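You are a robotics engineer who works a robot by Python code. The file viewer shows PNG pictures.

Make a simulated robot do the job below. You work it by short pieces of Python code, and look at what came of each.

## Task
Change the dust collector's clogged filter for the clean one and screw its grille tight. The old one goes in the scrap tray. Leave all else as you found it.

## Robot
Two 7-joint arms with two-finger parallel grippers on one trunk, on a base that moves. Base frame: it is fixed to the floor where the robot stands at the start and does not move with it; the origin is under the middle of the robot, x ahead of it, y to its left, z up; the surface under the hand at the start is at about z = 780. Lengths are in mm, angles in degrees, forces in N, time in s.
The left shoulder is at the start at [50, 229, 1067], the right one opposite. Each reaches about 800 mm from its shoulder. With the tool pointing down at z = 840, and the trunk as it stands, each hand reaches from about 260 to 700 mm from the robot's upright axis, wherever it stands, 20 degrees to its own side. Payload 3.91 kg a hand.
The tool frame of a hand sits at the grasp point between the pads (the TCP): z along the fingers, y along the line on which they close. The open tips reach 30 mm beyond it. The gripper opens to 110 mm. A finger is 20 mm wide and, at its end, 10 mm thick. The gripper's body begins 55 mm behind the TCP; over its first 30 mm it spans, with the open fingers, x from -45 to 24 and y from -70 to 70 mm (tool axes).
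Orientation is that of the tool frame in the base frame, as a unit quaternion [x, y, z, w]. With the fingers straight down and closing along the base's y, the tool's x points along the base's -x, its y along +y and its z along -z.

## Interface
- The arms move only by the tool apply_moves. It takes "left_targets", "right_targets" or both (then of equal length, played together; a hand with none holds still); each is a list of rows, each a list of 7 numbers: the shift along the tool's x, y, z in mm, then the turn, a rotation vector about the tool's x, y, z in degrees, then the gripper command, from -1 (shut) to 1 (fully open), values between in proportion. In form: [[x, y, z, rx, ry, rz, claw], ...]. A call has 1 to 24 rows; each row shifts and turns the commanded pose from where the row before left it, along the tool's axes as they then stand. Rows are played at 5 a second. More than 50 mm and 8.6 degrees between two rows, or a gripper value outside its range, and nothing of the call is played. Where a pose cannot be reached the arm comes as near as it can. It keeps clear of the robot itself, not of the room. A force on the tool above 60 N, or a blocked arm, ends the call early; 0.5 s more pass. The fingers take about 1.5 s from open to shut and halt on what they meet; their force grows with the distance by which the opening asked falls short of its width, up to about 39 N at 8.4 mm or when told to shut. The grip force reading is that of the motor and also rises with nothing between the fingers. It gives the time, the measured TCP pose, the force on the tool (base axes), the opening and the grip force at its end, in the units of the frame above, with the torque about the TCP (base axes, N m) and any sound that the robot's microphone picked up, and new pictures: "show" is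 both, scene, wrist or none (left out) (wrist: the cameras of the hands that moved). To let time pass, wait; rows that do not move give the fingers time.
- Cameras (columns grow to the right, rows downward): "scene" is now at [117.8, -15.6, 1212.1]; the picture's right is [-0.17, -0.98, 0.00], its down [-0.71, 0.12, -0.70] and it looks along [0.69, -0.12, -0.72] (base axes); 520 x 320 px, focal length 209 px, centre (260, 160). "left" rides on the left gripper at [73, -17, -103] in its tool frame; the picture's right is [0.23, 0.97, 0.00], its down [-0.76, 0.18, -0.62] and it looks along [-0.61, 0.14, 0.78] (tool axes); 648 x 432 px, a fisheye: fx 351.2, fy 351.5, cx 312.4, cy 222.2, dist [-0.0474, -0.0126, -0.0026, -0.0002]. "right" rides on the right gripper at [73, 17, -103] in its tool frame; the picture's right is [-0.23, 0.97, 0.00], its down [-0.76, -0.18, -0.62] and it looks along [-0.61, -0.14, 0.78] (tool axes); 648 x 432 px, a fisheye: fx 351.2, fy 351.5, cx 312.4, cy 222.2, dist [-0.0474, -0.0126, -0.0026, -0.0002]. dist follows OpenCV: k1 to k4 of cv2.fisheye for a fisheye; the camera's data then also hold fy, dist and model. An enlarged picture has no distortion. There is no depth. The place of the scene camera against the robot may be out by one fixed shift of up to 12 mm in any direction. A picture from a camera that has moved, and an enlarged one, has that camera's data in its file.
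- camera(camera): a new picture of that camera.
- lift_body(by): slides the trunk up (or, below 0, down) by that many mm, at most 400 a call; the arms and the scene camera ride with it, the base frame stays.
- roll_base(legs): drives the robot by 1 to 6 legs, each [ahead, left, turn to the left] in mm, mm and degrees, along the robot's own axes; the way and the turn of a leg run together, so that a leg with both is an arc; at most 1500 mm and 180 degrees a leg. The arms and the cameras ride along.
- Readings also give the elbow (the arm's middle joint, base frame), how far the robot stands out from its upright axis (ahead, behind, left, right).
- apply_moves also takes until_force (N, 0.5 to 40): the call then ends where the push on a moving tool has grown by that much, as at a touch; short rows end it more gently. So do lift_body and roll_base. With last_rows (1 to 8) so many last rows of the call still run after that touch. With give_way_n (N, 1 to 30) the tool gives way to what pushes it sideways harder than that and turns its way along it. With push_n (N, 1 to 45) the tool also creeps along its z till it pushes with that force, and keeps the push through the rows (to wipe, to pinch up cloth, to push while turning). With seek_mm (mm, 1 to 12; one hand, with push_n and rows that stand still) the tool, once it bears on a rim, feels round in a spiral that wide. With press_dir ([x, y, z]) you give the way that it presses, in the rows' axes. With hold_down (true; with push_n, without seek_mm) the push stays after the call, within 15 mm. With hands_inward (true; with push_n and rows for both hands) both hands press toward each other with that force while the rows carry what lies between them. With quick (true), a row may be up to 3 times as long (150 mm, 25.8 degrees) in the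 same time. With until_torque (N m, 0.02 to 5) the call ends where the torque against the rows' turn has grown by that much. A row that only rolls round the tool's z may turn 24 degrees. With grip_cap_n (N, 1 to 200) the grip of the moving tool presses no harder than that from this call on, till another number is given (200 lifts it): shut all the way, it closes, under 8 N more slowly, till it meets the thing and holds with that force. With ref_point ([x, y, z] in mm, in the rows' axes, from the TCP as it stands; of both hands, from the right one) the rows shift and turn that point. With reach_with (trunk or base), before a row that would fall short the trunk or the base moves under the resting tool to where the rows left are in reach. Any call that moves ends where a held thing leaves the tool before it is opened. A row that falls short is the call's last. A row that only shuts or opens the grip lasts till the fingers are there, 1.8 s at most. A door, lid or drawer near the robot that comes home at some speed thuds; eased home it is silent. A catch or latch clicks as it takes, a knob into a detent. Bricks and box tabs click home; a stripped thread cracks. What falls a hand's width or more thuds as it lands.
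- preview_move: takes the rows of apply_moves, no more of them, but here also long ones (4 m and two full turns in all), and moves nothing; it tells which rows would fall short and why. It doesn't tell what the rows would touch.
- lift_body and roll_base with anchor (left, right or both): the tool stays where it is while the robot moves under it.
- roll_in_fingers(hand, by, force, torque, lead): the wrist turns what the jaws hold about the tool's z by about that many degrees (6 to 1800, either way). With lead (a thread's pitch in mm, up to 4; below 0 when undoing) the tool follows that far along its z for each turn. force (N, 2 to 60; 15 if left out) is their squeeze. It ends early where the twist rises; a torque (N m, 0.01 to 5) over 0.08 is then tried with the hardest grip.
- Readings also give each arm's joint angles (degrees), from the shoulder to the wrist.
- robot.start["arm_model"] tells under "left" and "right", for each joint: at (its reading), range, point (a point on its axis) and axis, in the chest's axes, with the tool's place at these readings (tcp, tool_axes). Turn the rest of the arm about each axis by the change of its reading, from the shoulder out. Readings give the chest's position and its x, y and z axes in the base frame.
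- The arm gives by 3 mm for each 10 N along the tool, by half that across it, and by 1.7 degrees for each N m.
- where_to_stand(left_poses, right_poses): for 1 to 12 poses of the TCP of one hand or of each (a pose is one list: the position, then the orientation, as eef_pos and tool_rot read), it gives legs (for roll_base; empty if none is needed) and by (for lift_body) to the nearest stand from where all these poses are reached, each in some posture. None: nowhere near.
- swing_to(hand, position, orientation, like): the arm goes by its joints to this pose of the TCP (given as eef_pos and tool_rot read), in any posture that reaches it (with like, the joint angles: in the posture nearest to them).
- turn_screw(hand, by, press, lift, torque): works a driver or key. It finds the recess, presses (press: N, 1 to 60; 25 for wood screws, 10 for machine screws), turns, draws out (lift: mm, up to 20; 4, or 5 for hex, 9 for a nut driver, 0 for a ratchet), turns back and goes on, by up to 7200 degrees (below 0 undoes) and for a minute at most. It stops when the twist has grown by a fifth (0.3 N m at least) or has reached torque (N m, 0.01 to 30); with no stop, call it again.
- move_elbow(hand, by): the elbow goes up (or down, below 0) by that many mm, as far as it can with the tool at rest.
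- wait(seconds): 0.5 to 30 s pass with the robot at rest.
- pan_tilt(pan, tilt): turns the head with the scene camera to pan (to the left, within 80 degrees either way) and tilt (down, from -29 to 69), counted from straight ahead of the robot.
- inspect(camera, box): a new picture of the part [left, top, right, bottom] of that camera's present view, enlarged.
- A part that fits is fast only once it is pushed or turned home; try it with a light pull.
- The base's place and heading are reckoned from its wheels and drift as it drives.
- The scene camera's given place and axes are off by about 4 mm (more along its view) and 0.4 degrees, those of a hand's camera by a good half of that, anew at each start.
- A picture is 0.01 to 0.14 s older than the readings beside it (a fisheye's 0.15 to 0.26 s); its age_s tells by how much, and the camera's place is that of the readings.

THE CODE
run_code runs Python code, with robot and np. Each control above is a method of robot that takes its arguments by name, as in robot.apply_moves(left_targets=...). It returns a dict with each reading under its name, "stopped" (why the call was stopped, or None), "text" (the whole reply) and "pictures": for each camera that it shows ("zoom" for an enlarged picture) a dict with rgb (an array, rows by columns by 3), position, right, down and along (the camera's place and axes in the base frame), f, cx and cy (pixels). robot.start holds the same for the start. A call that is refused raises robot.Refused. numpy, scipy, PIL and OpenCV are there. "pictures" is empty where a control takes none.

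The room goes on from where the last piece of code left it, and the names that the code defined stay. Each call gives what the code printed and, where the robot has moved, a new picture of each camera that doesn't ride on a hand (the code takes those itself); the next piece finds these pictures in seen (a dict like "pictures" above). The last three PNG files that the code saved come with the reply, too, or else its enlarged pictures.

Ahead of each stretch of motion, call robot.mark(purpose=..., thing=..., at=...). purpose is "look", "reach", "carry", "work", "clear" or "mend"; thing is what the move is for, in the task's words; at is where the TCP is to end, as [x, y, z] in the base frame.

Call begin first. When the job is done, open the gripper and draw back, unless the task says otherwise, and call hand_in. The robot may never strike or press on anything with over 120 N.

Request:
begin()

```text
The code runs in /workdir/runs/start0.
time_s: 0.0
left_eef_pos: [456.7, 280.0, 1051.7]
left_tool_rot: [0.001, 1.0, -0.001, 0.0]
left_ft_force: [-0.5, 0.0, 0.8]
left_moment: [-0.03, -0.04, 0.02]
left_width: 109.7
left_gripper_force: 0.0
left_joint angles: [100.4, 51.3, -72.3, 93.8, -81.0, 115.2, -134.5]
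left_elbow: [252.2, 458.9, 1112.9]
right_eef_pos: [393.1, -136.7, 1008.0]
right_tool_rot: [0.0, 1.0, 0.0, 0.0]
right_ft_force: [-0.7, -0.8, -0.1]
right_moment: [-0.03, -0.07, -0.01]
right_width: 110.2
right_gripper_force: 0.0
right_joint angles: [88.0, 35.6, -62.4, 110.9, -81.6, 115.2, -103.2]
right_elbow: [314.0, -394.4, 1067.3]
trunk travel left (down, up): [-287.0, 216.0]
robot x, y, heading: [-1.5, -1.9, 0.0]
stands out: [506.0, 295.0, 528.0, 464.0]
chest position: [-0.8, 0.2, 1066.9]
chest axes: [[1.0, 0.0, 0.0], [0.0, 1.0, 0.0], [0.0, 0.0, 1.0]]
head pan, tilt: [-10.0, 45.9]
at 0 s; pictures: scene
```

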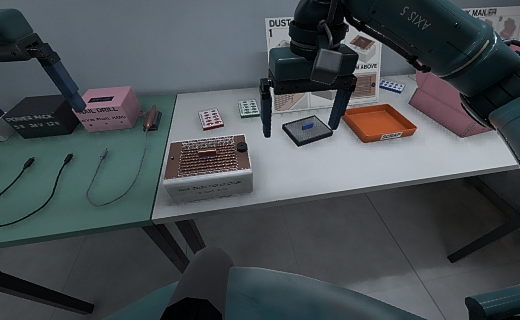

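```python
from PIL import Image
import cv2
def save(p,name,scale=1):
    im=Image.fromarray(np.asarray(p['rgb']).astype(np.uint8))
    if scale!=1: im=im.resize((int(im.width*scale),int(im.height*scale)),Image.LANCZOS)
    im.save(name)
print(robot.start.keys())
print(robot.start['arm_model'])
r=robot.inspect(camera='scene',box=[150,115,280,215]); z1=r['pictures']['zoom']; save(z1,'a.png')
print(r['text']); print({k:v for k,v in z1.items() if k!='rgb'}, z1['rgb'].shape)
r=robot.camera(camera='right'); pr=r['pictures']['right']; save(pr,'b.png',1.5)
print({k:v for k,v in pr.items() if k!='rgb'})
r=robot.camera(camera='left'); pl=r['pictures']['left']; save(pl,'c.png',1.5)
```

```text
dict_keys(['stopped', 'text', 'time_s', 'left_eef_pos', 'left_tool_rot', 'left_ft_force', 'left_moment', 'left_width', 'left_gripper_force', 'left_joint angles', 'left_elbow', 'right_eef_pos', 'right_tool_rot', 'right_ft_force', 'right_moment', 'right_width', 'right_gripper_force', 'right_joint angles', 'right_elbow', 'trunk travel left (down, up)', 'robot x, y, heading', 'stands out', 'chest position', 'chest axes', 'head pan, tilt', 'pictures', 'arm_model'])
{'left': {'at': [100.42, 51.35, -72.3, 93.79, -81.02, 115.16, -134.5], 'range': [[-66.0, 170.0], [-23.0, 147.0], [-147.0, 147.0], [2.0, 144.0], [-164.0, 164.0], [-115.0, 115.0], [-172.0, 172.0]], 'point': [[50.0, 164.6, 0.0], [50.0, 229.0, 0.0], [107.1, 301.6, 10.5], [254.0, 459.2, 43.7], [328.0, 412.0, 87.3], [457.5, 280.4, 174.1], [457.5, 280.4, 119.1]], 'axis': [[0.0, -1.0, 0.0], [-0.1808, 0.0, 0.9835], [-0.6143, -0.7809, -0.113], [0.4058, -0.1899, -0.894], [-0.6346, 0.6454, -0.4252], [0.713, 0.7011, 0.0001], [-0.0001, 0.0, 1.0]], 'slides': [False, False, False, False, False, False, False], 'tcp': [457.5, 280.4, -15.9], 'tool_axes':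 [[-1.0, -0.0003, -0.0001], [-0.0003, 1.0, 0.0], [0.0001, 0.0, -1.0]]}, 'right': {'at': [88.01, 35.6, -62.44, 110.91, -81.59, 115.16, -103.21], 'range': [[-66.0, 170.0], [-23.0, 147.0], [-147.0, 147.0], [2.0, 144.0], [-164.0, 164.0], [-115.0, 115.0], [-172.0, 172.0]], 'point': [[50.0, -164.6, 0.0], [50.0, -229.0, 0.0], [125.6, -283.1, -2.6], [312.5, -395.0, 0.2], [351.4, -316.2, 43.6], [393.5, -136.4, 130.4], [393.5, -136.4, 75.4]], 'axis': [[0.0, -1.0, 0.0], [-0.0346, 0.0, -0.9994], [0.8126, -0.5821, -0.0282], [-0.2384, -0.3761, 0.8954], [0.2067, 0.8812, 0.4252], [-0.9736, 0.2284, 0.0001], [-0.0001, 0.0, -1.0]], 'slides': [False, False, False, False, False, False, False], 'tcp': [393.5, -136.4, -59.6], 'tool_axes': [[-1.0, -0.0001, 0.0001], [-0.0001, 1.0, 0.0], [-0.0001, 0.0, -1.0]]}}
3.20 times; it has an f, cx and cy of its own
{'position': array([ 117.8,  -15.6, 1212.1]), 'right': array([-0.1738, -0.9848,  0.    ]), 'down': array([-0.7067,  0.1247, -0.6964]), 'along': array([ 0.6858, -0.121 , -0.7176]), 'f': 667.5, 'cx': 404.0, 'cy': 144.0, 'age_s': 0.035} (320, 520, 3)
{'position': array([ 320.9, -118.6, 1110.6]), 'right': array([2.262e-01, 9.741e-01, 6.000e-04]), 'down': array([ 0.762 , -0.1774,  0.6228]), 'along': array([ 0.6068, -0.1404, -0.7823]), 'f': 351.2, 'cx': 312.4, 'cy': 222.2, 'fy': 351.5, 'dist': array([-0.0474, -0.0126, -0.0026, -0.0002]), 'model': 'fisheye', 'age_s': 0.201}
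at 0 s; pictures: a.png, b.png, c.png
```

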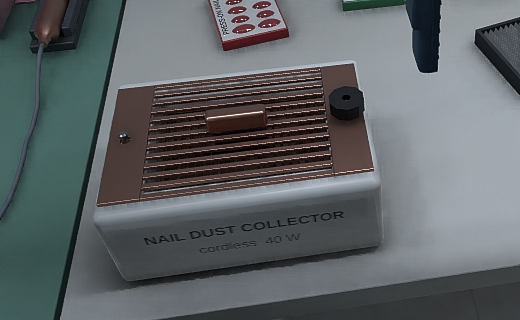

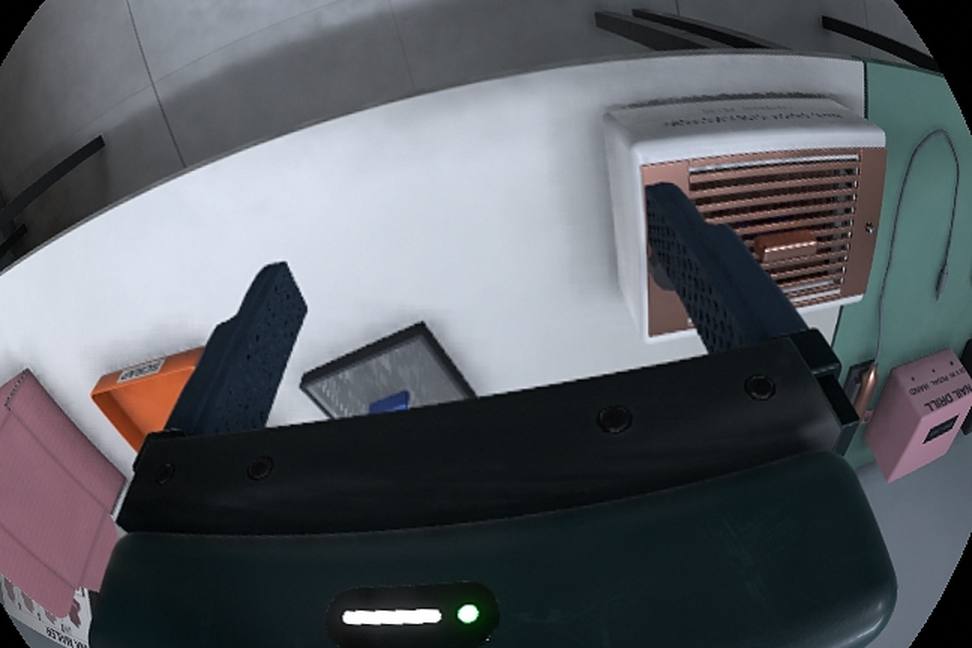

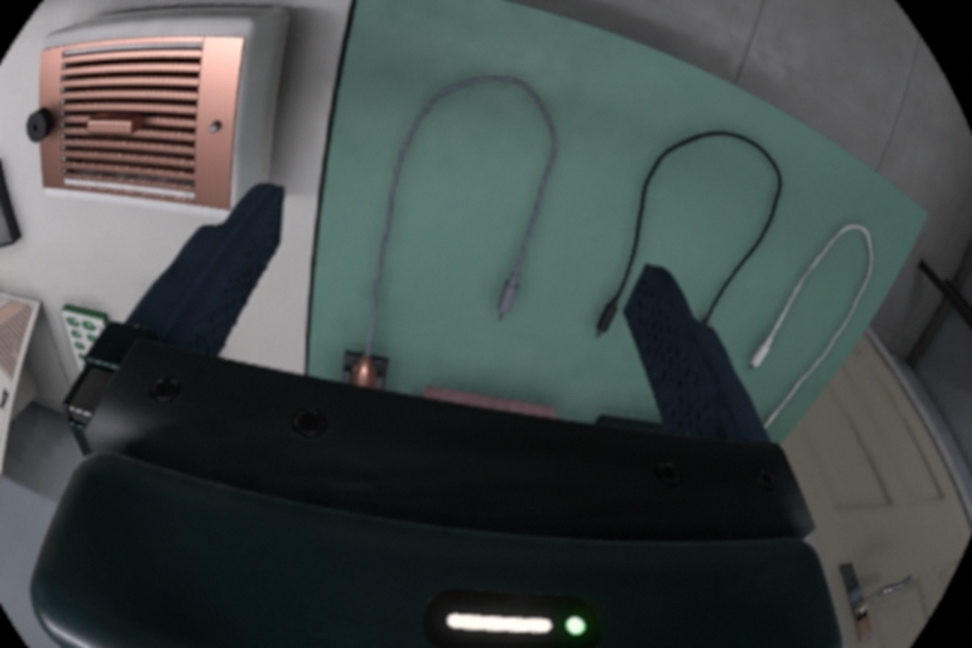

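```python
def zoom(cam,box,name,scale=2):
    r=robot.inspect(camera=cam,box=box); z=r['pictures']['zoom']; save(z,name,scale); return z
z2=zoom('scene',[255,10,395,120],'a.png')
z3=zoom('scene',[270,95,430,160],'b.png')
z4=zoom('scene',[160,125,260,190],'c.png')
```

```text
at 0 s; pictures: a.png, b.png, c.png
```

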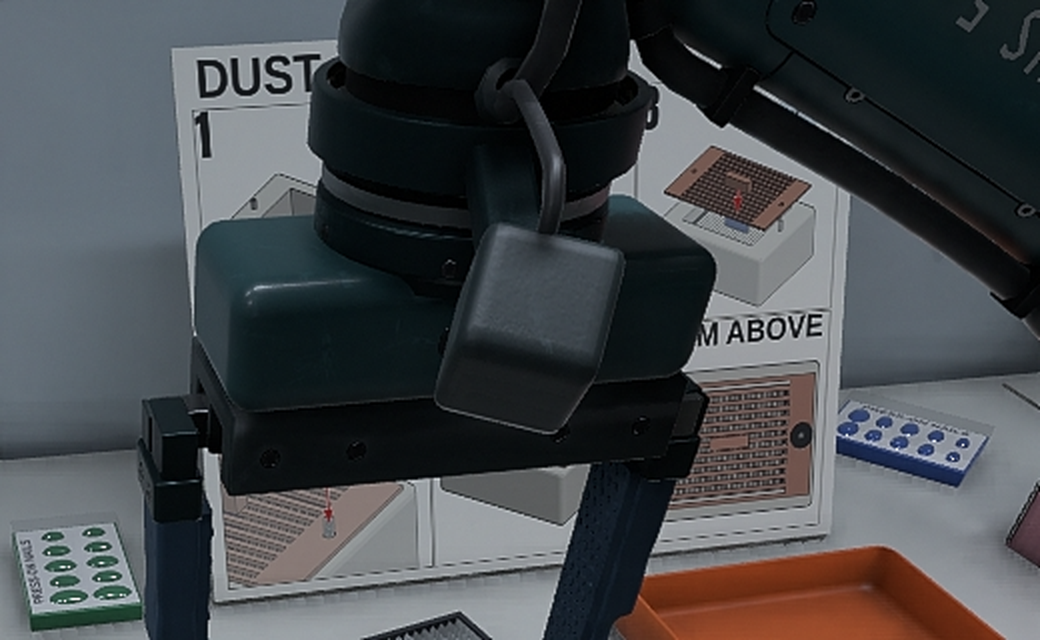

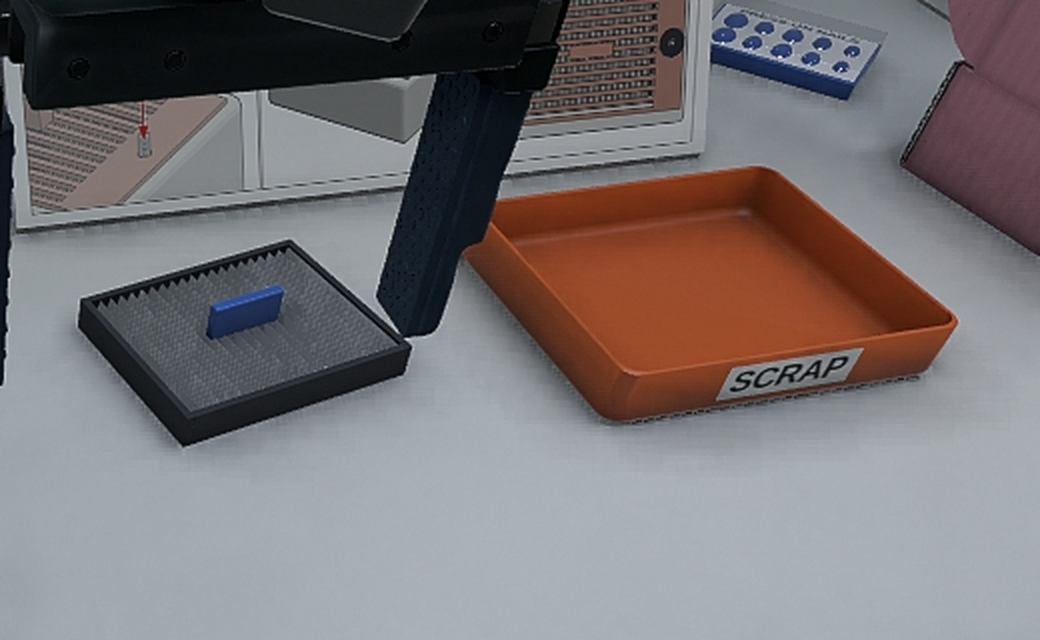

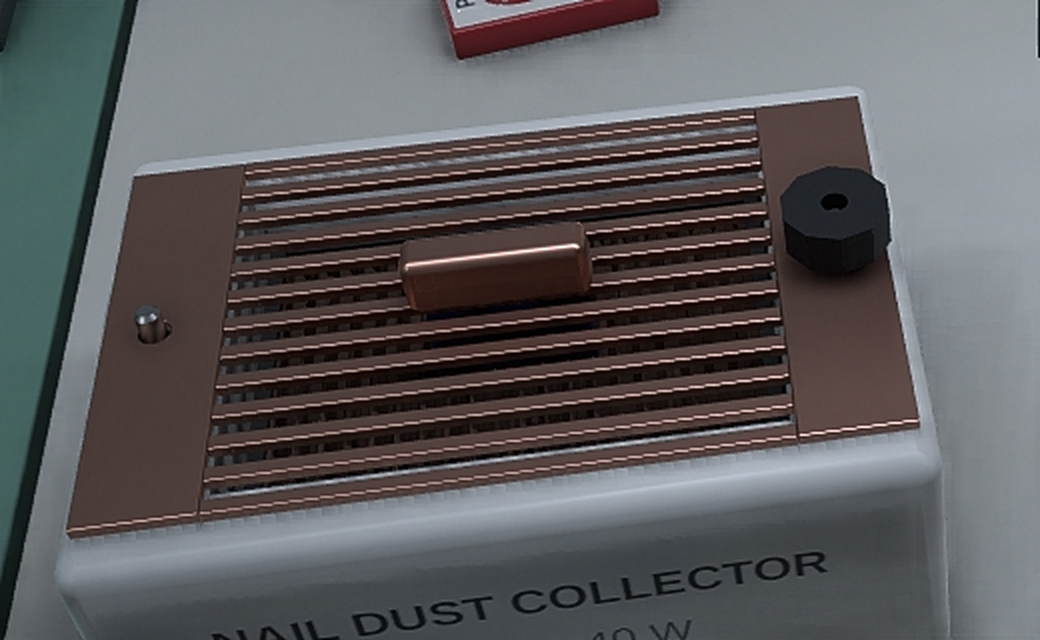

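```python
zl=zoom('left',[5,0,205,150],'a.png',1.5)
zr=zoom('right',[395,55,605,235],'b.png',1.5)
zr2=zoom('right',[40,190,330,320],'c.png',1.5)
for z in (zl,zr,zr2,z4): print({k:v for k,v in z.items() if k!='rgb'}, z['rgb'].shape)
```

```text
{'position': array([ 384.9,  263.5, 1155.6]), 'right': array([-2.277e-01,  9.737e-01,  3.000e-04]), 'down': array([0.7621, 0.178 , 0.6226]), 'along': array([ 0.6061,  0.142 , -0.7826]), 'f': 336.2, 'cx': 720.7, 'cy': 720.7, 'age_s': 0.175} (648, 648, 3)
{'position': array([ 320.9, -118.6, 1110.6]), 'right': array([2.262e-01, 9.741e-01, 6.000e-04]), 'down': array([ 0.762 , -0.1774,  0.6228]), 'along': array([ 0.6068, -0.1404, -0.7823]), 'f': 539.0, 'cx': -129.7, 'cy': 531.7, 'age_s': 0.201} (648, 648, 3)
{'position': array([ 320.9, -118.6, 1110.6]), 'right': array([2.262e-01, 9.741e-01, 6.000e-04]), 'down': array([ 0.762 , -0.1774,  0.6228]), 'along': array([ 0.6068, -0.1404, -0.7823]), 'f': 564.6, 'cx': 618.6, 'cy': 247.8, 'age_s': 0.201} (648, 648, 3)
{'position': array([ 117.8,  -15.6, 1212.1]), 'right': array([-0.1738, -0.9848,  0.    ]), 'down': array([-0.7067,  0.1247, -0.6964]), 'along': array([ 0.6858, -0.121 , -0.7176]), 'f': 1026.9, 'cx': 506.2, 'cy': 172.3, 'age_s': 0.035} (320, 520, 3)
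at 0 s; pictures: a.png, b.png, c.png
```

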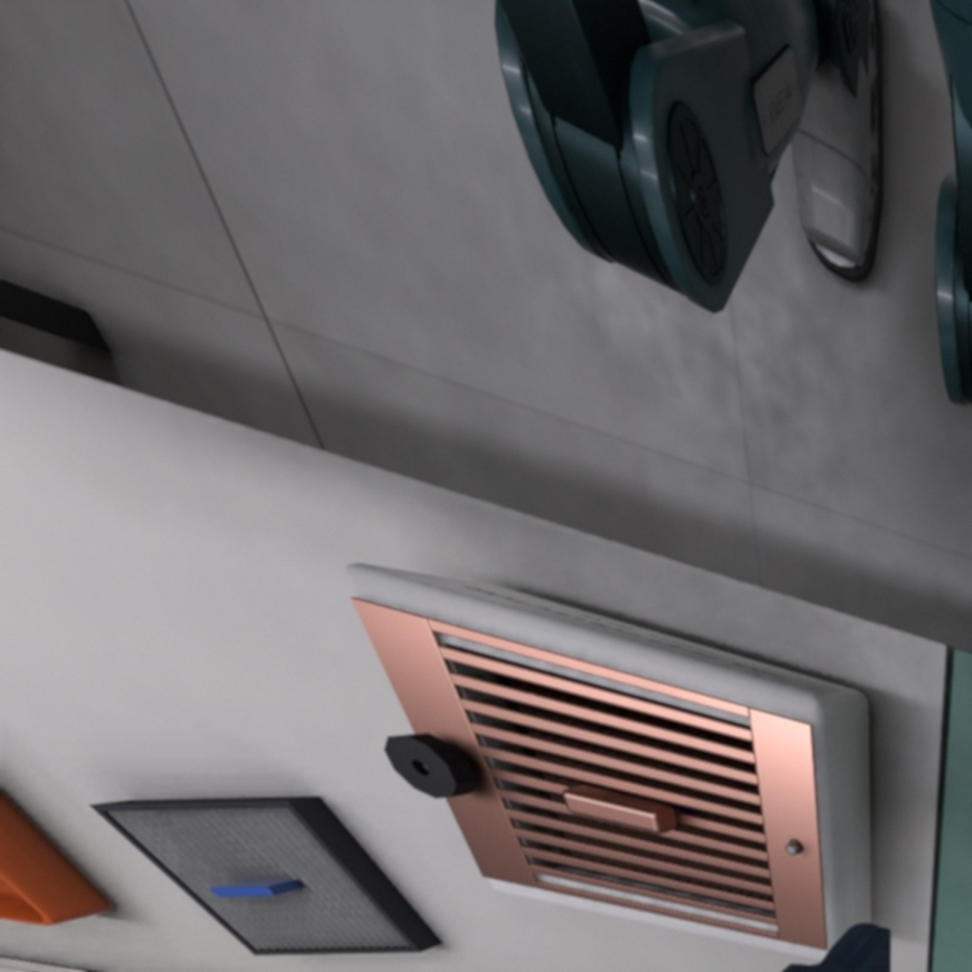

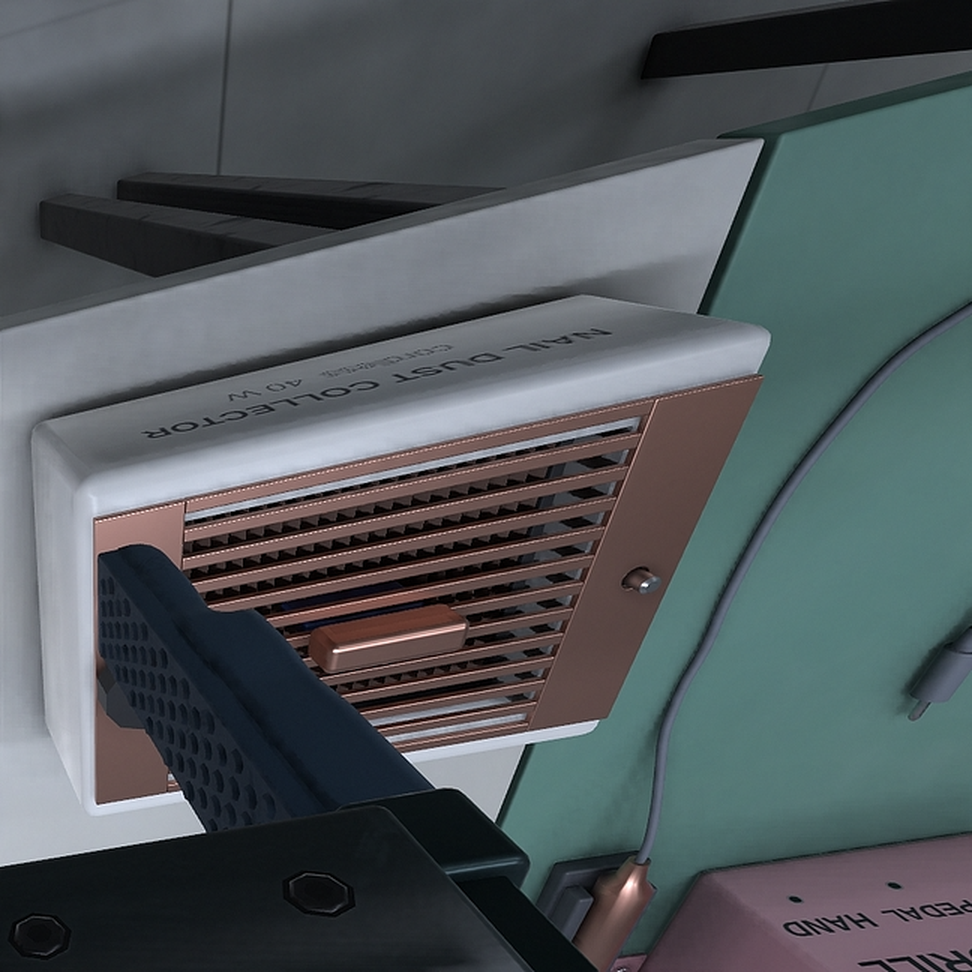

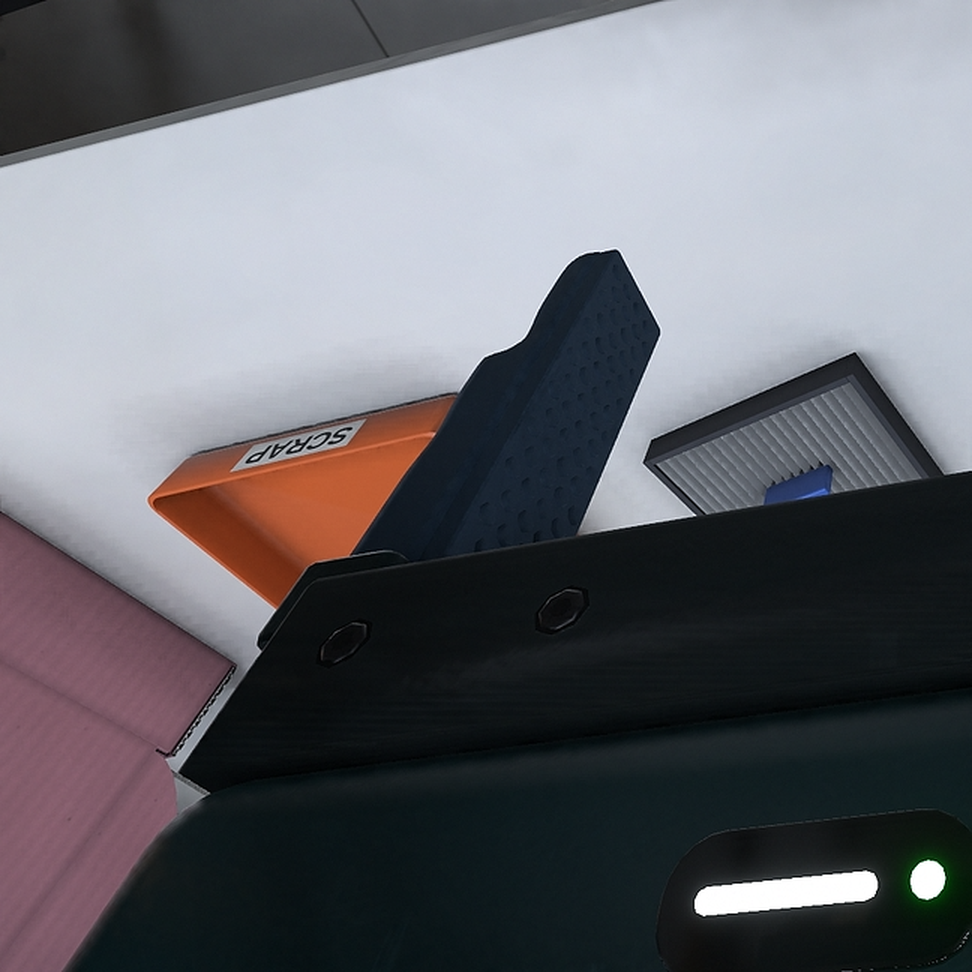

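```python
from scipy.spatial.transform import Rotation as Rot
np.set_printoptions(precision=2,suppress=True,linewidth=150)
def ray(p,u,v,s=1):
    u=(u+0.5)/s-0.5; v=(v+0.5)/s-0.5
    if p.get('model')=='fisheye':
        K=np.array([[p['f'],0,p['cx']],[0,p['fy'],p['cy']],[0,0,1]])
        x,y=cv2.fisheye.undistortPoints(np.array([[[u,v]]],float),K,np.array(p['dist'],float))[0,0]
    else:
        x=(u-p['cx'])/p['f']; y=(v-p['cy'])/p['f']
    d=np.array(p['along'])+x*np.array(p['right'])+y*np.array(p['down'])
    return np.array(p['position'],float), d/np.linalg.norm(d)
def onz(p,u,v,z,s=1):
    o,d=ray(p,u,v,s); return o+d*(z-o[2])/d[2]
def tri(*rays):
    A=np.zeros((3,3));b=np.zeros(3)
    for o,d in rays:
        M=np.eye(3)-np.outer(d,d);A+=M;b+=M@o
    x=np.linalg.solve(A,b)
    return x,np.array([np.linalg.norm(np.cross(x-o,d)) for o,d in rays])
def proj(p,X,s=1):
    d=np.array(X,float)-p['position']; c=np.array([d@p['right'],d@p['down'],d@p['along']])
    if p.get('model')=='fisheye':
        K=np.array([[p['f'],0,p['cx']],[0,p['fy'],p['cy']],[0,0,1]])
        uv=cv2.fisheye.projectPoints(c.reshape(1,1,3),np.zeros(3),np.zeros(3),K,np.array(p['dist'],float))[0][0,0]
    else: uv=np.array([p['cx']+p['f']*c[0]/c[2],p['cy']+p['f']*c[1]/c[2]])
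    return (uv+0.5)*s-0.5
pts={'near-left':[(z4,67,532,2),(zl,811,726,1.5),(zr,762,375,1.5)],
'near-right':[(z4,919,421,2),(zl,353,599,1.5),(zr,94,520,1.5)],
'far-left':[(z4,134,177,2),(zl,825,947,1.5),(zr,608,718,1.5)],
'far-right':[(z4,858,97,2),(zl,483,876,1.5),(zr,96,804,1.5)],
'pin':[(z4,147,312,2),(zl,793,848,1.5),(zr,650,584,1.5)],
'nut':[(z4,834,201,2),(zl,420,767,1.5)]}
for k,v in pts.items():
    print(k,*tri(*[ray(*a) for a in v]))
    if len(v)==3: print('    hands only',*tri(*[ray(*a) for a in v[1:]]))
print('filter')
print(tri(ray(z3,188,417,2),ray(zl,290,799,1.5),ray(zr2,853,376,1.5)))
print(tri(ray(z3,185,446,2),ray(zl,321,798,1.5),ray(zr2,855,352,1.5)))
print(tri(ray(z3,410,346,2),ray(zl,92,805,1.5),ray(zr2,643,463,1.5)))
print(tri(ray(z3,290,240,2),ray(zl,250,953,1.5)))
print(tri(ray(z3,80,299,2),ray(zl,418,950,1.5)))
print('tab',tri(ray(z3,210,305,2),ray(zl,270,890,1.5)),tri(ray(z3,281,287,2),ray(zl,214,891,1.5)))
print('tray',tri(ray(z3,955,322,2),ray(zr2,150,499,1.5)))
for uv in [(955,322),(765,167),(628,375),(470,205)]: print(onz(z3,*uv,810,2))
```

```text
near-left [432.7  138.94 856.25] [3.69 1.11 3.14]
    hands only [431.96 138.4  852.98] [0.32 0.32]
near-right [430.87 -49.21 857.89] [3.77 2.37 2.18]
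    hands only [430.07 -49.75 854.67] [0.18 0.18]
far-left [549.45 137.26 858.59] [3.99 1.9  2.71]
    hands only [549.41 136.7  855.38] [0.26 0.26]
far-right [548.73 -49.81 858.83] [4.05 1.97 2.5 ]
    hands only [548.48 -50.43 855.82] [0.12 0.12]
pin [491.44 126.55 863.48] [4.52 2.02 3.2 ]
    hands only [490.9  126.21 859.8 ] [0.01 0.01]
nut [489.56 -36.15 877.23] [3.01 3.01]
filter
(array([ 557.19, -209.29,  800.03]), array([4.89, 4.24, 0.84]))
(array([ 558.28, -210.38,  781.96]), array([4.3 , 2.29, 2.21]))
(array([ 587.82, -330.21,  801.19]), array([4.57, 3.14, 1.56]))
(array([ 682.17, -304.13,  804.29]), array([2.93, 2.93]))
(array([ 652.05, -182.61,  803.19]), array([3.16, 3.16]))
tab (array([ 614.91, -235.8 ,  818.63]), array([3.99, 3.99])) (array([ 625.62, -275.78,  816.5 ]), array([4., 4.]))
tray (array([ 541.48, -575.92,  818.88]), array([4.37, 4.37]))
[ 555.85 -596.32  810.  ]
[ 701.35 -589.67  810.  ]
[ 546.15 -418.52  810.  ]
[ 693.8  -410.02  810.  ]
at 0 s; pictures: none, as the robot has not moved
```

```python
from scipy.optimize import least_squares
allp=list(pts.values())+[[(z3,188,417,2),(zl,290,799,1.5),(zr2,853,376,1.5)],[(z3,185,446,2),(zl,321,798,1.5),(zr2,855,352,1.5)],[(z3,410,346,2),(zl,92,805,1.5),(zr2,643,463,1.5)],[(z3,290,240,2),(zl,250,953,1.5)],[(z3,80,299,2),(zl,418,950,1.5)],[(z3,955,322,2),(zr2,150,499,1.5)]]
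def res(sh):
    out=[]
    for v in allp:
        rs=[ray(*a) for a in v]; rs[0]=(rs[0][0]+sh,rs[0][1])
        x,_=tri(*rs)
        for o,d in rs: out+=list(np.cross(x-o,d))
    return np.array(out)
s=least_squares(res,np.zeros(3)); SH=s.x; print(SH, np.abs(s.fun).max())
def fix(p):
    q=dict(p); q['position']=np.array(p['position'])+SH; return q
for v in allp:
    print(*tri(ray(fix(v[0][0]),*v[0][1:]),*[ray(*a) for a in v[1:]]))
zn=zoom('scene',[215,125,275,165],'a.png',2)
zln=zoom('left',[10,55,110,115],'b.png',1.5)
zrn=zoom('right',[490,120,600,200],'c.png',1.5)
```

```text
[-0.16 -0.35 -8.88] 1.2704667184943332
[432.   138.32 853.06] [0.17 0.26 0.4 ]
[430.12 -49.56 854.93] [0.32 0.28 0.27]
[549.34 136.86 855.13] [0.48 0.17 0.49]
[548.41 -50.22 855.68] [0.47 0.34 0.17]
[491.02 126.04 860.16] [0.6  0.36 0.29]
[488.8  -37.69 872.5 ] [0.01 0.01]
[ 557.06 -209.84  796.68] [0.61 1.89 1.32]
[ 558.16 -210.95  778.57] [0.53 0.21 0.53]
[ 587.59 -330.65  798.1 ] [0.34 0.66 0.8 ]
[ 681.07 -304.2   800.44] [0.79 0.79]
[ 651.53 -183.49  798.73] [0.36 0.36]
[ 544.85 -582.11  810.45] [0.63 0.63]
at 0 s; pictures: a.png, b.png, c.png
```

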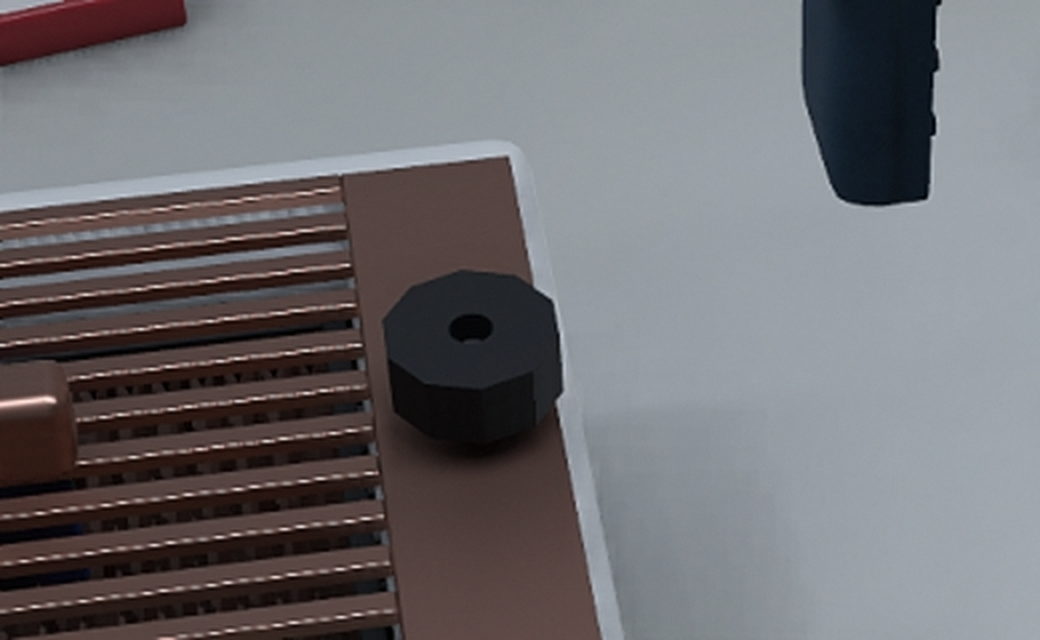

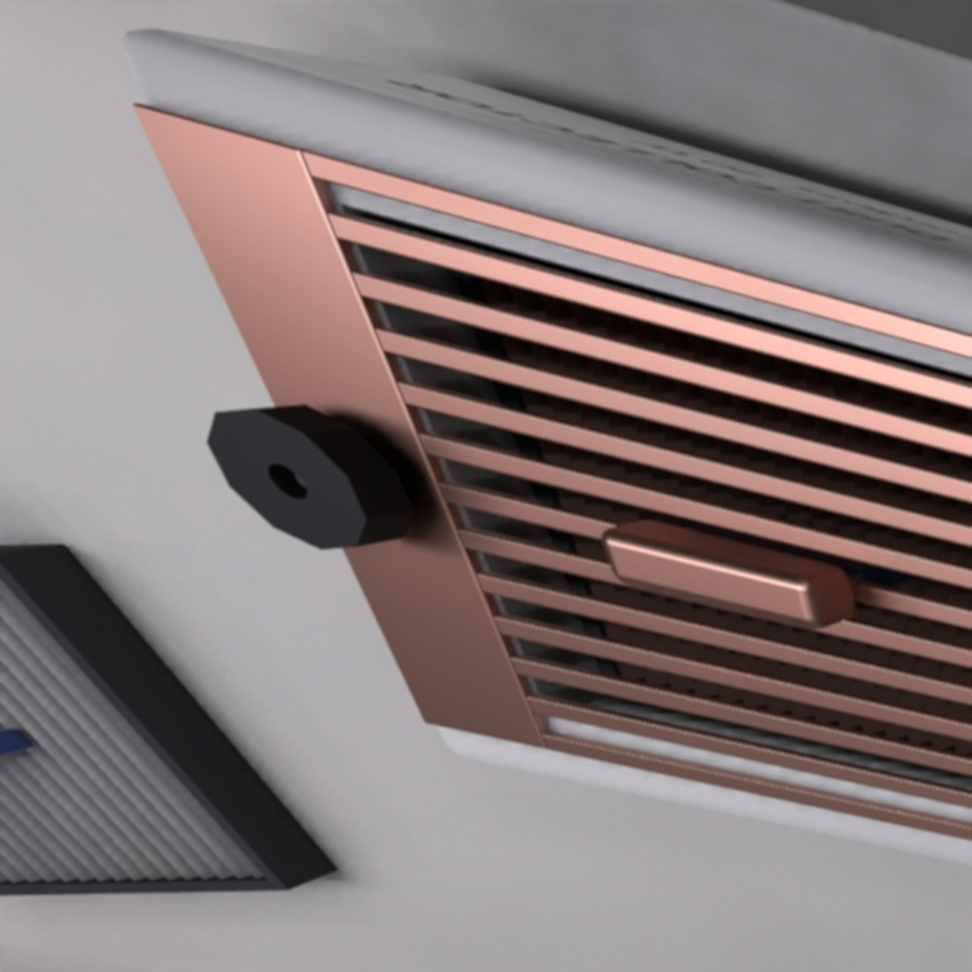

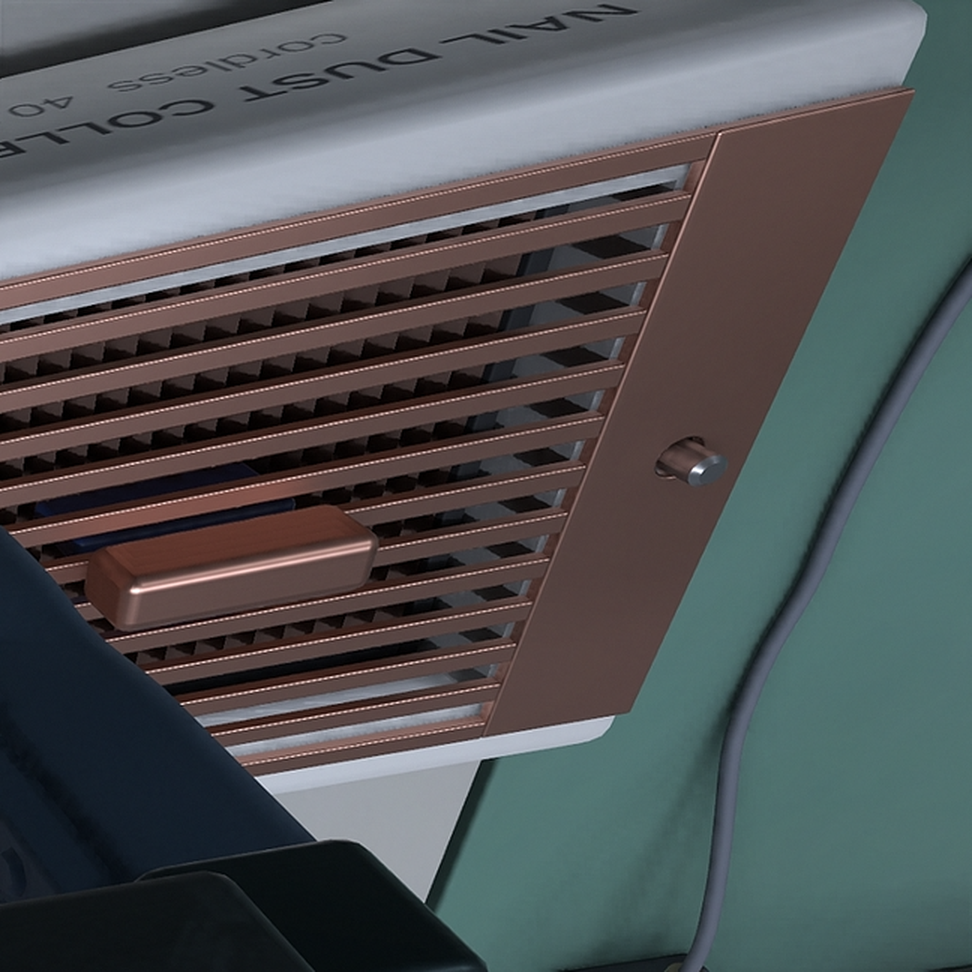

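```python
Z3=fix(z3);Z4=fix(z4);ZN=fix(zn)
print('nut hole',tri(ray(ZN,471,328,2),ray(zln,287,481,1.5)))
vs=[(383,321),(410,287),(463,270),(519,277),(555,303),(560,341),(533,374),(483,390),(427,385),(389,359)]
V=np.array([onz(ZN,*uv,872.5,2) for uv in vs]); c=V.mean(0); print(c, np.linalg.norm(V-c,axis=1), np.degrees(np.arctan2(*(V-c)[:,[1,0]].T)))
# lower edge of the nut
for z in (858,860,862): print(z,proj(ZN,[V[7,0],V[7,1],z],2))
print('handle',tri(ray(Z4,404,268,2),ray(zln,809,585,1.5),ray(zrn,372,535,1.5)),tri(ray(Z4,581,248,2),ray(zln,610,538,1.5),ray(zrn,137,589,1.5)))
for uv in [(133,590),(373,534),(368,580),(128,630)]: print(onz(zrn,*uv,869,1.5))
T=np.array([onz(Z3,*uv,810,2) for uv in [(958,322),(768,166),(628,377),(470,203)]]); print(T,T.mean(0))
def Rdown(yaw): return Rot.from_euler('z',yaw,degrees=True)*Rot.from_quat([0,1,0,0])
def pose(p,yaw): return list(map(float,p))+list(map(float,Rdown(yaw).as_quat()))
tc=T.mean(0)
print(robot.where_to_stand(right_poses=[pose([489,-38,890],0),pose([490,44,860],-90),pose([490,44,960],-90),pose([tc[0],tc[1],835],-90),pose([tc[0],tc[1],900],-90),pose([619,-257,830],-76)],left_poses=[pose([490,44,888],90),pose([470,300,1000],90)])['text'])
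# table edge
S0=fix(robot.start['pictures']['scene'])
for uv in [(152,219),(300,198),(500,169)]: print(onz(S0,*uv,780))
print('card',onz(fix(z2),213,602,780,2),onz(fix(z2),830,538,780,2))
```

```text
nut hole (array([489.04, -37.93, 872.13]), array([0.16, 0.16]))
[487.91 -37.96 872.5 ] [13.52 13.85 13.72 13.51 13.43 13.31 13.45 13.2  13.29 13.41] [  71.39   35.75   -0.75  -37.9   -73.25 -110.38 -145.37 -179.78  143.8   108.13]
858 [488.69 461.6 ]
860 [487.9 451.9]
862 [487.11 442.14]
handle (array([486.2 ,  64.34, 868.99]), array([0.45, 0.46, 0.88])) (array([486.16,  23.72, 869.82]), array([0.68, 0.16, 0.6 ]))
[487.15  24.21 869.  ]
[484.96  64.07 869.  ]
[494.7   65.65 869.  ]
[495.84  24.72 869.  ]
[[ 545.77 -585.25  810.  ]
 [ 688.96 -579.58  810.  ]
 [ 535.22 -409.23  810.  ]
 [ 682.73 -402.51  810.  ]] [ 613.17 -494.14  810.  ]
legs: [[150.0, -75.0, 0.0]]
by: 0.0
[384.14 180.32 780.  ]
[ 380.12 -159.85  780.  ]
[ 375.4  -722.78  780.  ]
card [ 745.53 -171.29  780.  ] [ 748.26 -590.92  780.  ]
at 0 s; pictures: scene
```

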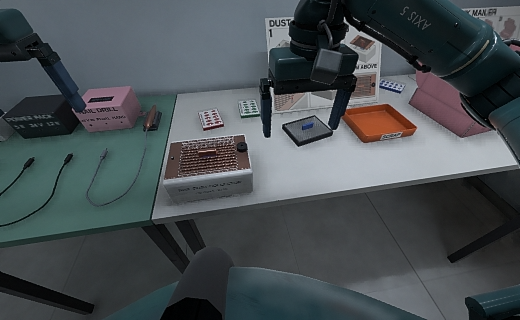

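```python
AM=robot.start['arm_model']
def fk(hand,q):
    m=AM[hand]; R=np.eye(3); t=np.zeros(3); P=[]
    for i in range(7):
        a=np.array(m['axis'][i]); a=a/np.linalg.norm(a); p=np.array(m['point'][i])
        P.append(R@p+t)
        Ri=Rot.from_rotvec(a*np.radians(q[i]-m['at'][i])).as_matrix()
        t=R@(p-Ri@p)+t; R=R@Ri
    return R@np.array(m['tcp'])+t, R@np.array(m['tool_axes']).T, np.array(P)
def ik(hand,p,Rt,chest,q0=None):
    m=AM[hand]; rg=np.array(m['range']); q0=np.clip(np.array(m['at'] if q0 is None else q0),rg[:,0]+1,rg[:,1]-1)
    def f(q):
        x,R,_=fk(hand,q)
        return np.r_[x+chest-p,200*(Rot.from_matrix(R)*Rt.inv()).as_rotvec(),0.003*(q-q0)]
    s=least_squares(f,q0,bounds=(rg[:,0],rg[:,1]))
    return s.x,np.linalg.norm(s.fun[:6])
for ch in ([0,0,1067],[40,-60,1067],[60,-80,1067]):
    print(ch)
    for h,p,y in [('right',[489,-38,890],0),('right',[490,44,860],-90),('right',[490,44,960],-90),('right',[613,-494,835],-90),('right',[613,-494,900],-90),('right',[619,-257,830],-76),('right',[450,-150,815],0),('left',[490,44,888],90),('left',[470,300,1000],90)]:
        print('  ',h,p,*ik(h,np.array(p),Rdown(y),np.array(ch)))
```

```text
[0, 0, 1067]
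   right [489, -38, 890] [  81.65   16.69  -76.     84.35  -99.25  100.61 -114.19] 0.00014012656824299567
   right [490, 44, 860] [  77.39    1.95  -74.56   71.61 -106.91   99.83  -23.52] 0.0002693725891503725
   right [490, 44, 960] [ 89.04   0.84 -72.08  69.33 -97.43 106.35 -22.73] 0.0002634630905738411
   right [613, -494, 835] [  84.95   28.78  -79.71    7.51  -98.48   84.86 -111.42] 9.02718038557373
   right [613, -494, 900] [  91.42   28.79  -76.93    7.51 -103.58   91.38 -111.5 ] 8.295004889114416
   right [619, -257, 830] [  79.18   26.17  -74.95   48.99 -104.     91.24  -82.61] 0.0003475432950164564
   right [450, -150, 815] [  70.91   38.28  -76.84  102.66 -104.31   94.22 -117.88] 0.00010089340902858769
   left [490, 44, 888] [ 84.    18.16 -79.67  84.81 -96.5   97.87 -24.31] 0.000373011707026737
   left [470, 300, 1000] [ 96.9   54.93 -77.1   94.54 -84.33 108.13 -49.03] 0.0002819579966045332
[40, -60, 1067]
   right [489, -38, 890] [  81.6     9.14  -77.09   86.55  -99.13  100.91 -104.41] 0.00012972908974767777
   right [490, 44, 860] [  77.13   -6.34  -75.85   70.66 -107.47  100.02  -16.14] 0.00029743189479948675
   right [490, 44, 960] [ 89.63  -7.41 -72.94  68.37 -96.82 105.72 -15.21] 0.0002898416496607954
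   right [613, -494, 835] [  76.79   46.53  -71.54   53.19 -102.49   91.52  -84.97] 0.0002341312020742238
   right [613, -494, 900] [  83.48   46.75  -70.8    53.72 -102.26   98.88  -84.74] 0.00024785569105861686
   right [619, -257, 830] [  76.     28.07  -73.34   66.49 -105.29   94.01  -67.91] 0.00016982600560423632
   right [450, -150, 815] [  70.45   31.16  -78.52  108.03 -105.56   96.06 -105.65] 9.725189201828288e-05
   left [490, 44, 888] [ 82.79  31.34 -78.95 100.93 -94.72  98.3  -21.34] 0.00040556835006955074
   left [470, 300, 1000] [ 96.92  66.91 -76.15 100.64 -83.3  109.31 -54.79] 0.0002727039541188477
[60, -80, 1067]
   right [489, -38, 890] [  81.45    6.53  -77.49   88.14  -99.02  101.11 -100.19] 0.00012505448992568288
   right [490, 44, 860] [  76.73   -9.12  -76.28   71.31 -107.75  100.34  -12.78] 0.0003082462873072731
   right [490, 44, 960] [ 89.75 -10.16 -73.2   69.03 -96.42 105.59 -11.73] 0.0002993073903758055
   right [613, -494, 835] [  74.29   50.54  -70.14   64.35 -102.22   92.46  -78.18] 0.000128096000345316
   right [613, -494, 900] [  80.96   50.65  -68.93   64.8  -101.31  100.15  -77.91] 0.00013443163352605167
   right [619, -257, 830] [  74.67   28.76  -72.78   73.11 -105.69   95.14  -62.38] 0.00015521479926429907
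   right [450, -150, 815] [  70.09   28.55  -79.24  110.55 -106.06   96.86 -100.62] 0.00010449409353074986
   left [490, 44, 888] [ 82.55  36.26 -78.91 107.17 -93.82  98.12 -19.94] 0.00042042225299131664
   left [470, 300, 1000] [ 97.07  71.83 -75.78 103.46 -82.65 109.78 -56.8 ] 0.00027079589375756546
at 0 s; pictures: none, as the robot has not moved
```

```python
ST=dict(robot.start)
def upd(r,quiet=False):
    for k,v in r.items():
        if k not in('pictures','text'): ST[k]=v
    if not quiet: print(r['text'])
    return r
robot.mark(purpose='reach',thing="dust collector's grille nut",at=[423,-192,1008])
r=upd(robot.roll_base(legs=[[30,-55,0]]))
s1=fix(zoom('scene',[125,125,235,200],'a.png',2))
l1=zoom('left',[60,0,240,130],'b.png',1.5)
r1=zoom('right',[450,50,630,220],'c.png',1.5)
```

```text
time_s: 1.4
left_eef_pos: [489.0, 225.1, 1052.0]
left_tool_rot: [0.001, 1.0, -0.001, 0.0]
left_ft_force: [-0.5, 0.7, -0.1]
left_moment: [0.01, 0.0, -0.02]
left_width: 109.7
left_gripper_force: 0.0
left_joint angles: [100.4, 51.3, -72.3, 93.8, -81.0, 115.2, -134.5]
left_elbow: [283.9, 404.9, 1114.6]
right_eef_pos: [423.6, -191.0, 1007.5]
right_tool_rot: [0.0, 1.0, 0.0, 0.0]
right_ft_force: [0.3, 0.1, -0.3]
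right_moment: [0.0, -0.01, 0.04]
right_width: 110.2
right_gripper_force: 0.0
right_joint angles: [88.0, 35.6, -62.4, 110.9, -81.6, 115.2, -103.2]
right_elbow: [341.9, -448.2, 1068.5]
trunk travel left (down, up): [-287.0, 216.0]
robot x, y, heading: [28.4, -53.8, 0.3]
stands out: [506.0, 295.0, 528.0, 464.0]
chest position: [30.1, -55.3, 1068.5]
chest axes: [[1.0, -0.0008, -0.0001], [0.0008, 1.0, 0.0001], [0.0001, -0.0001, 1.0]]
head pan, tilt: [-10.0, 45.9]
at 1 s; pictures: scene, a.png, b.png, c.png
```

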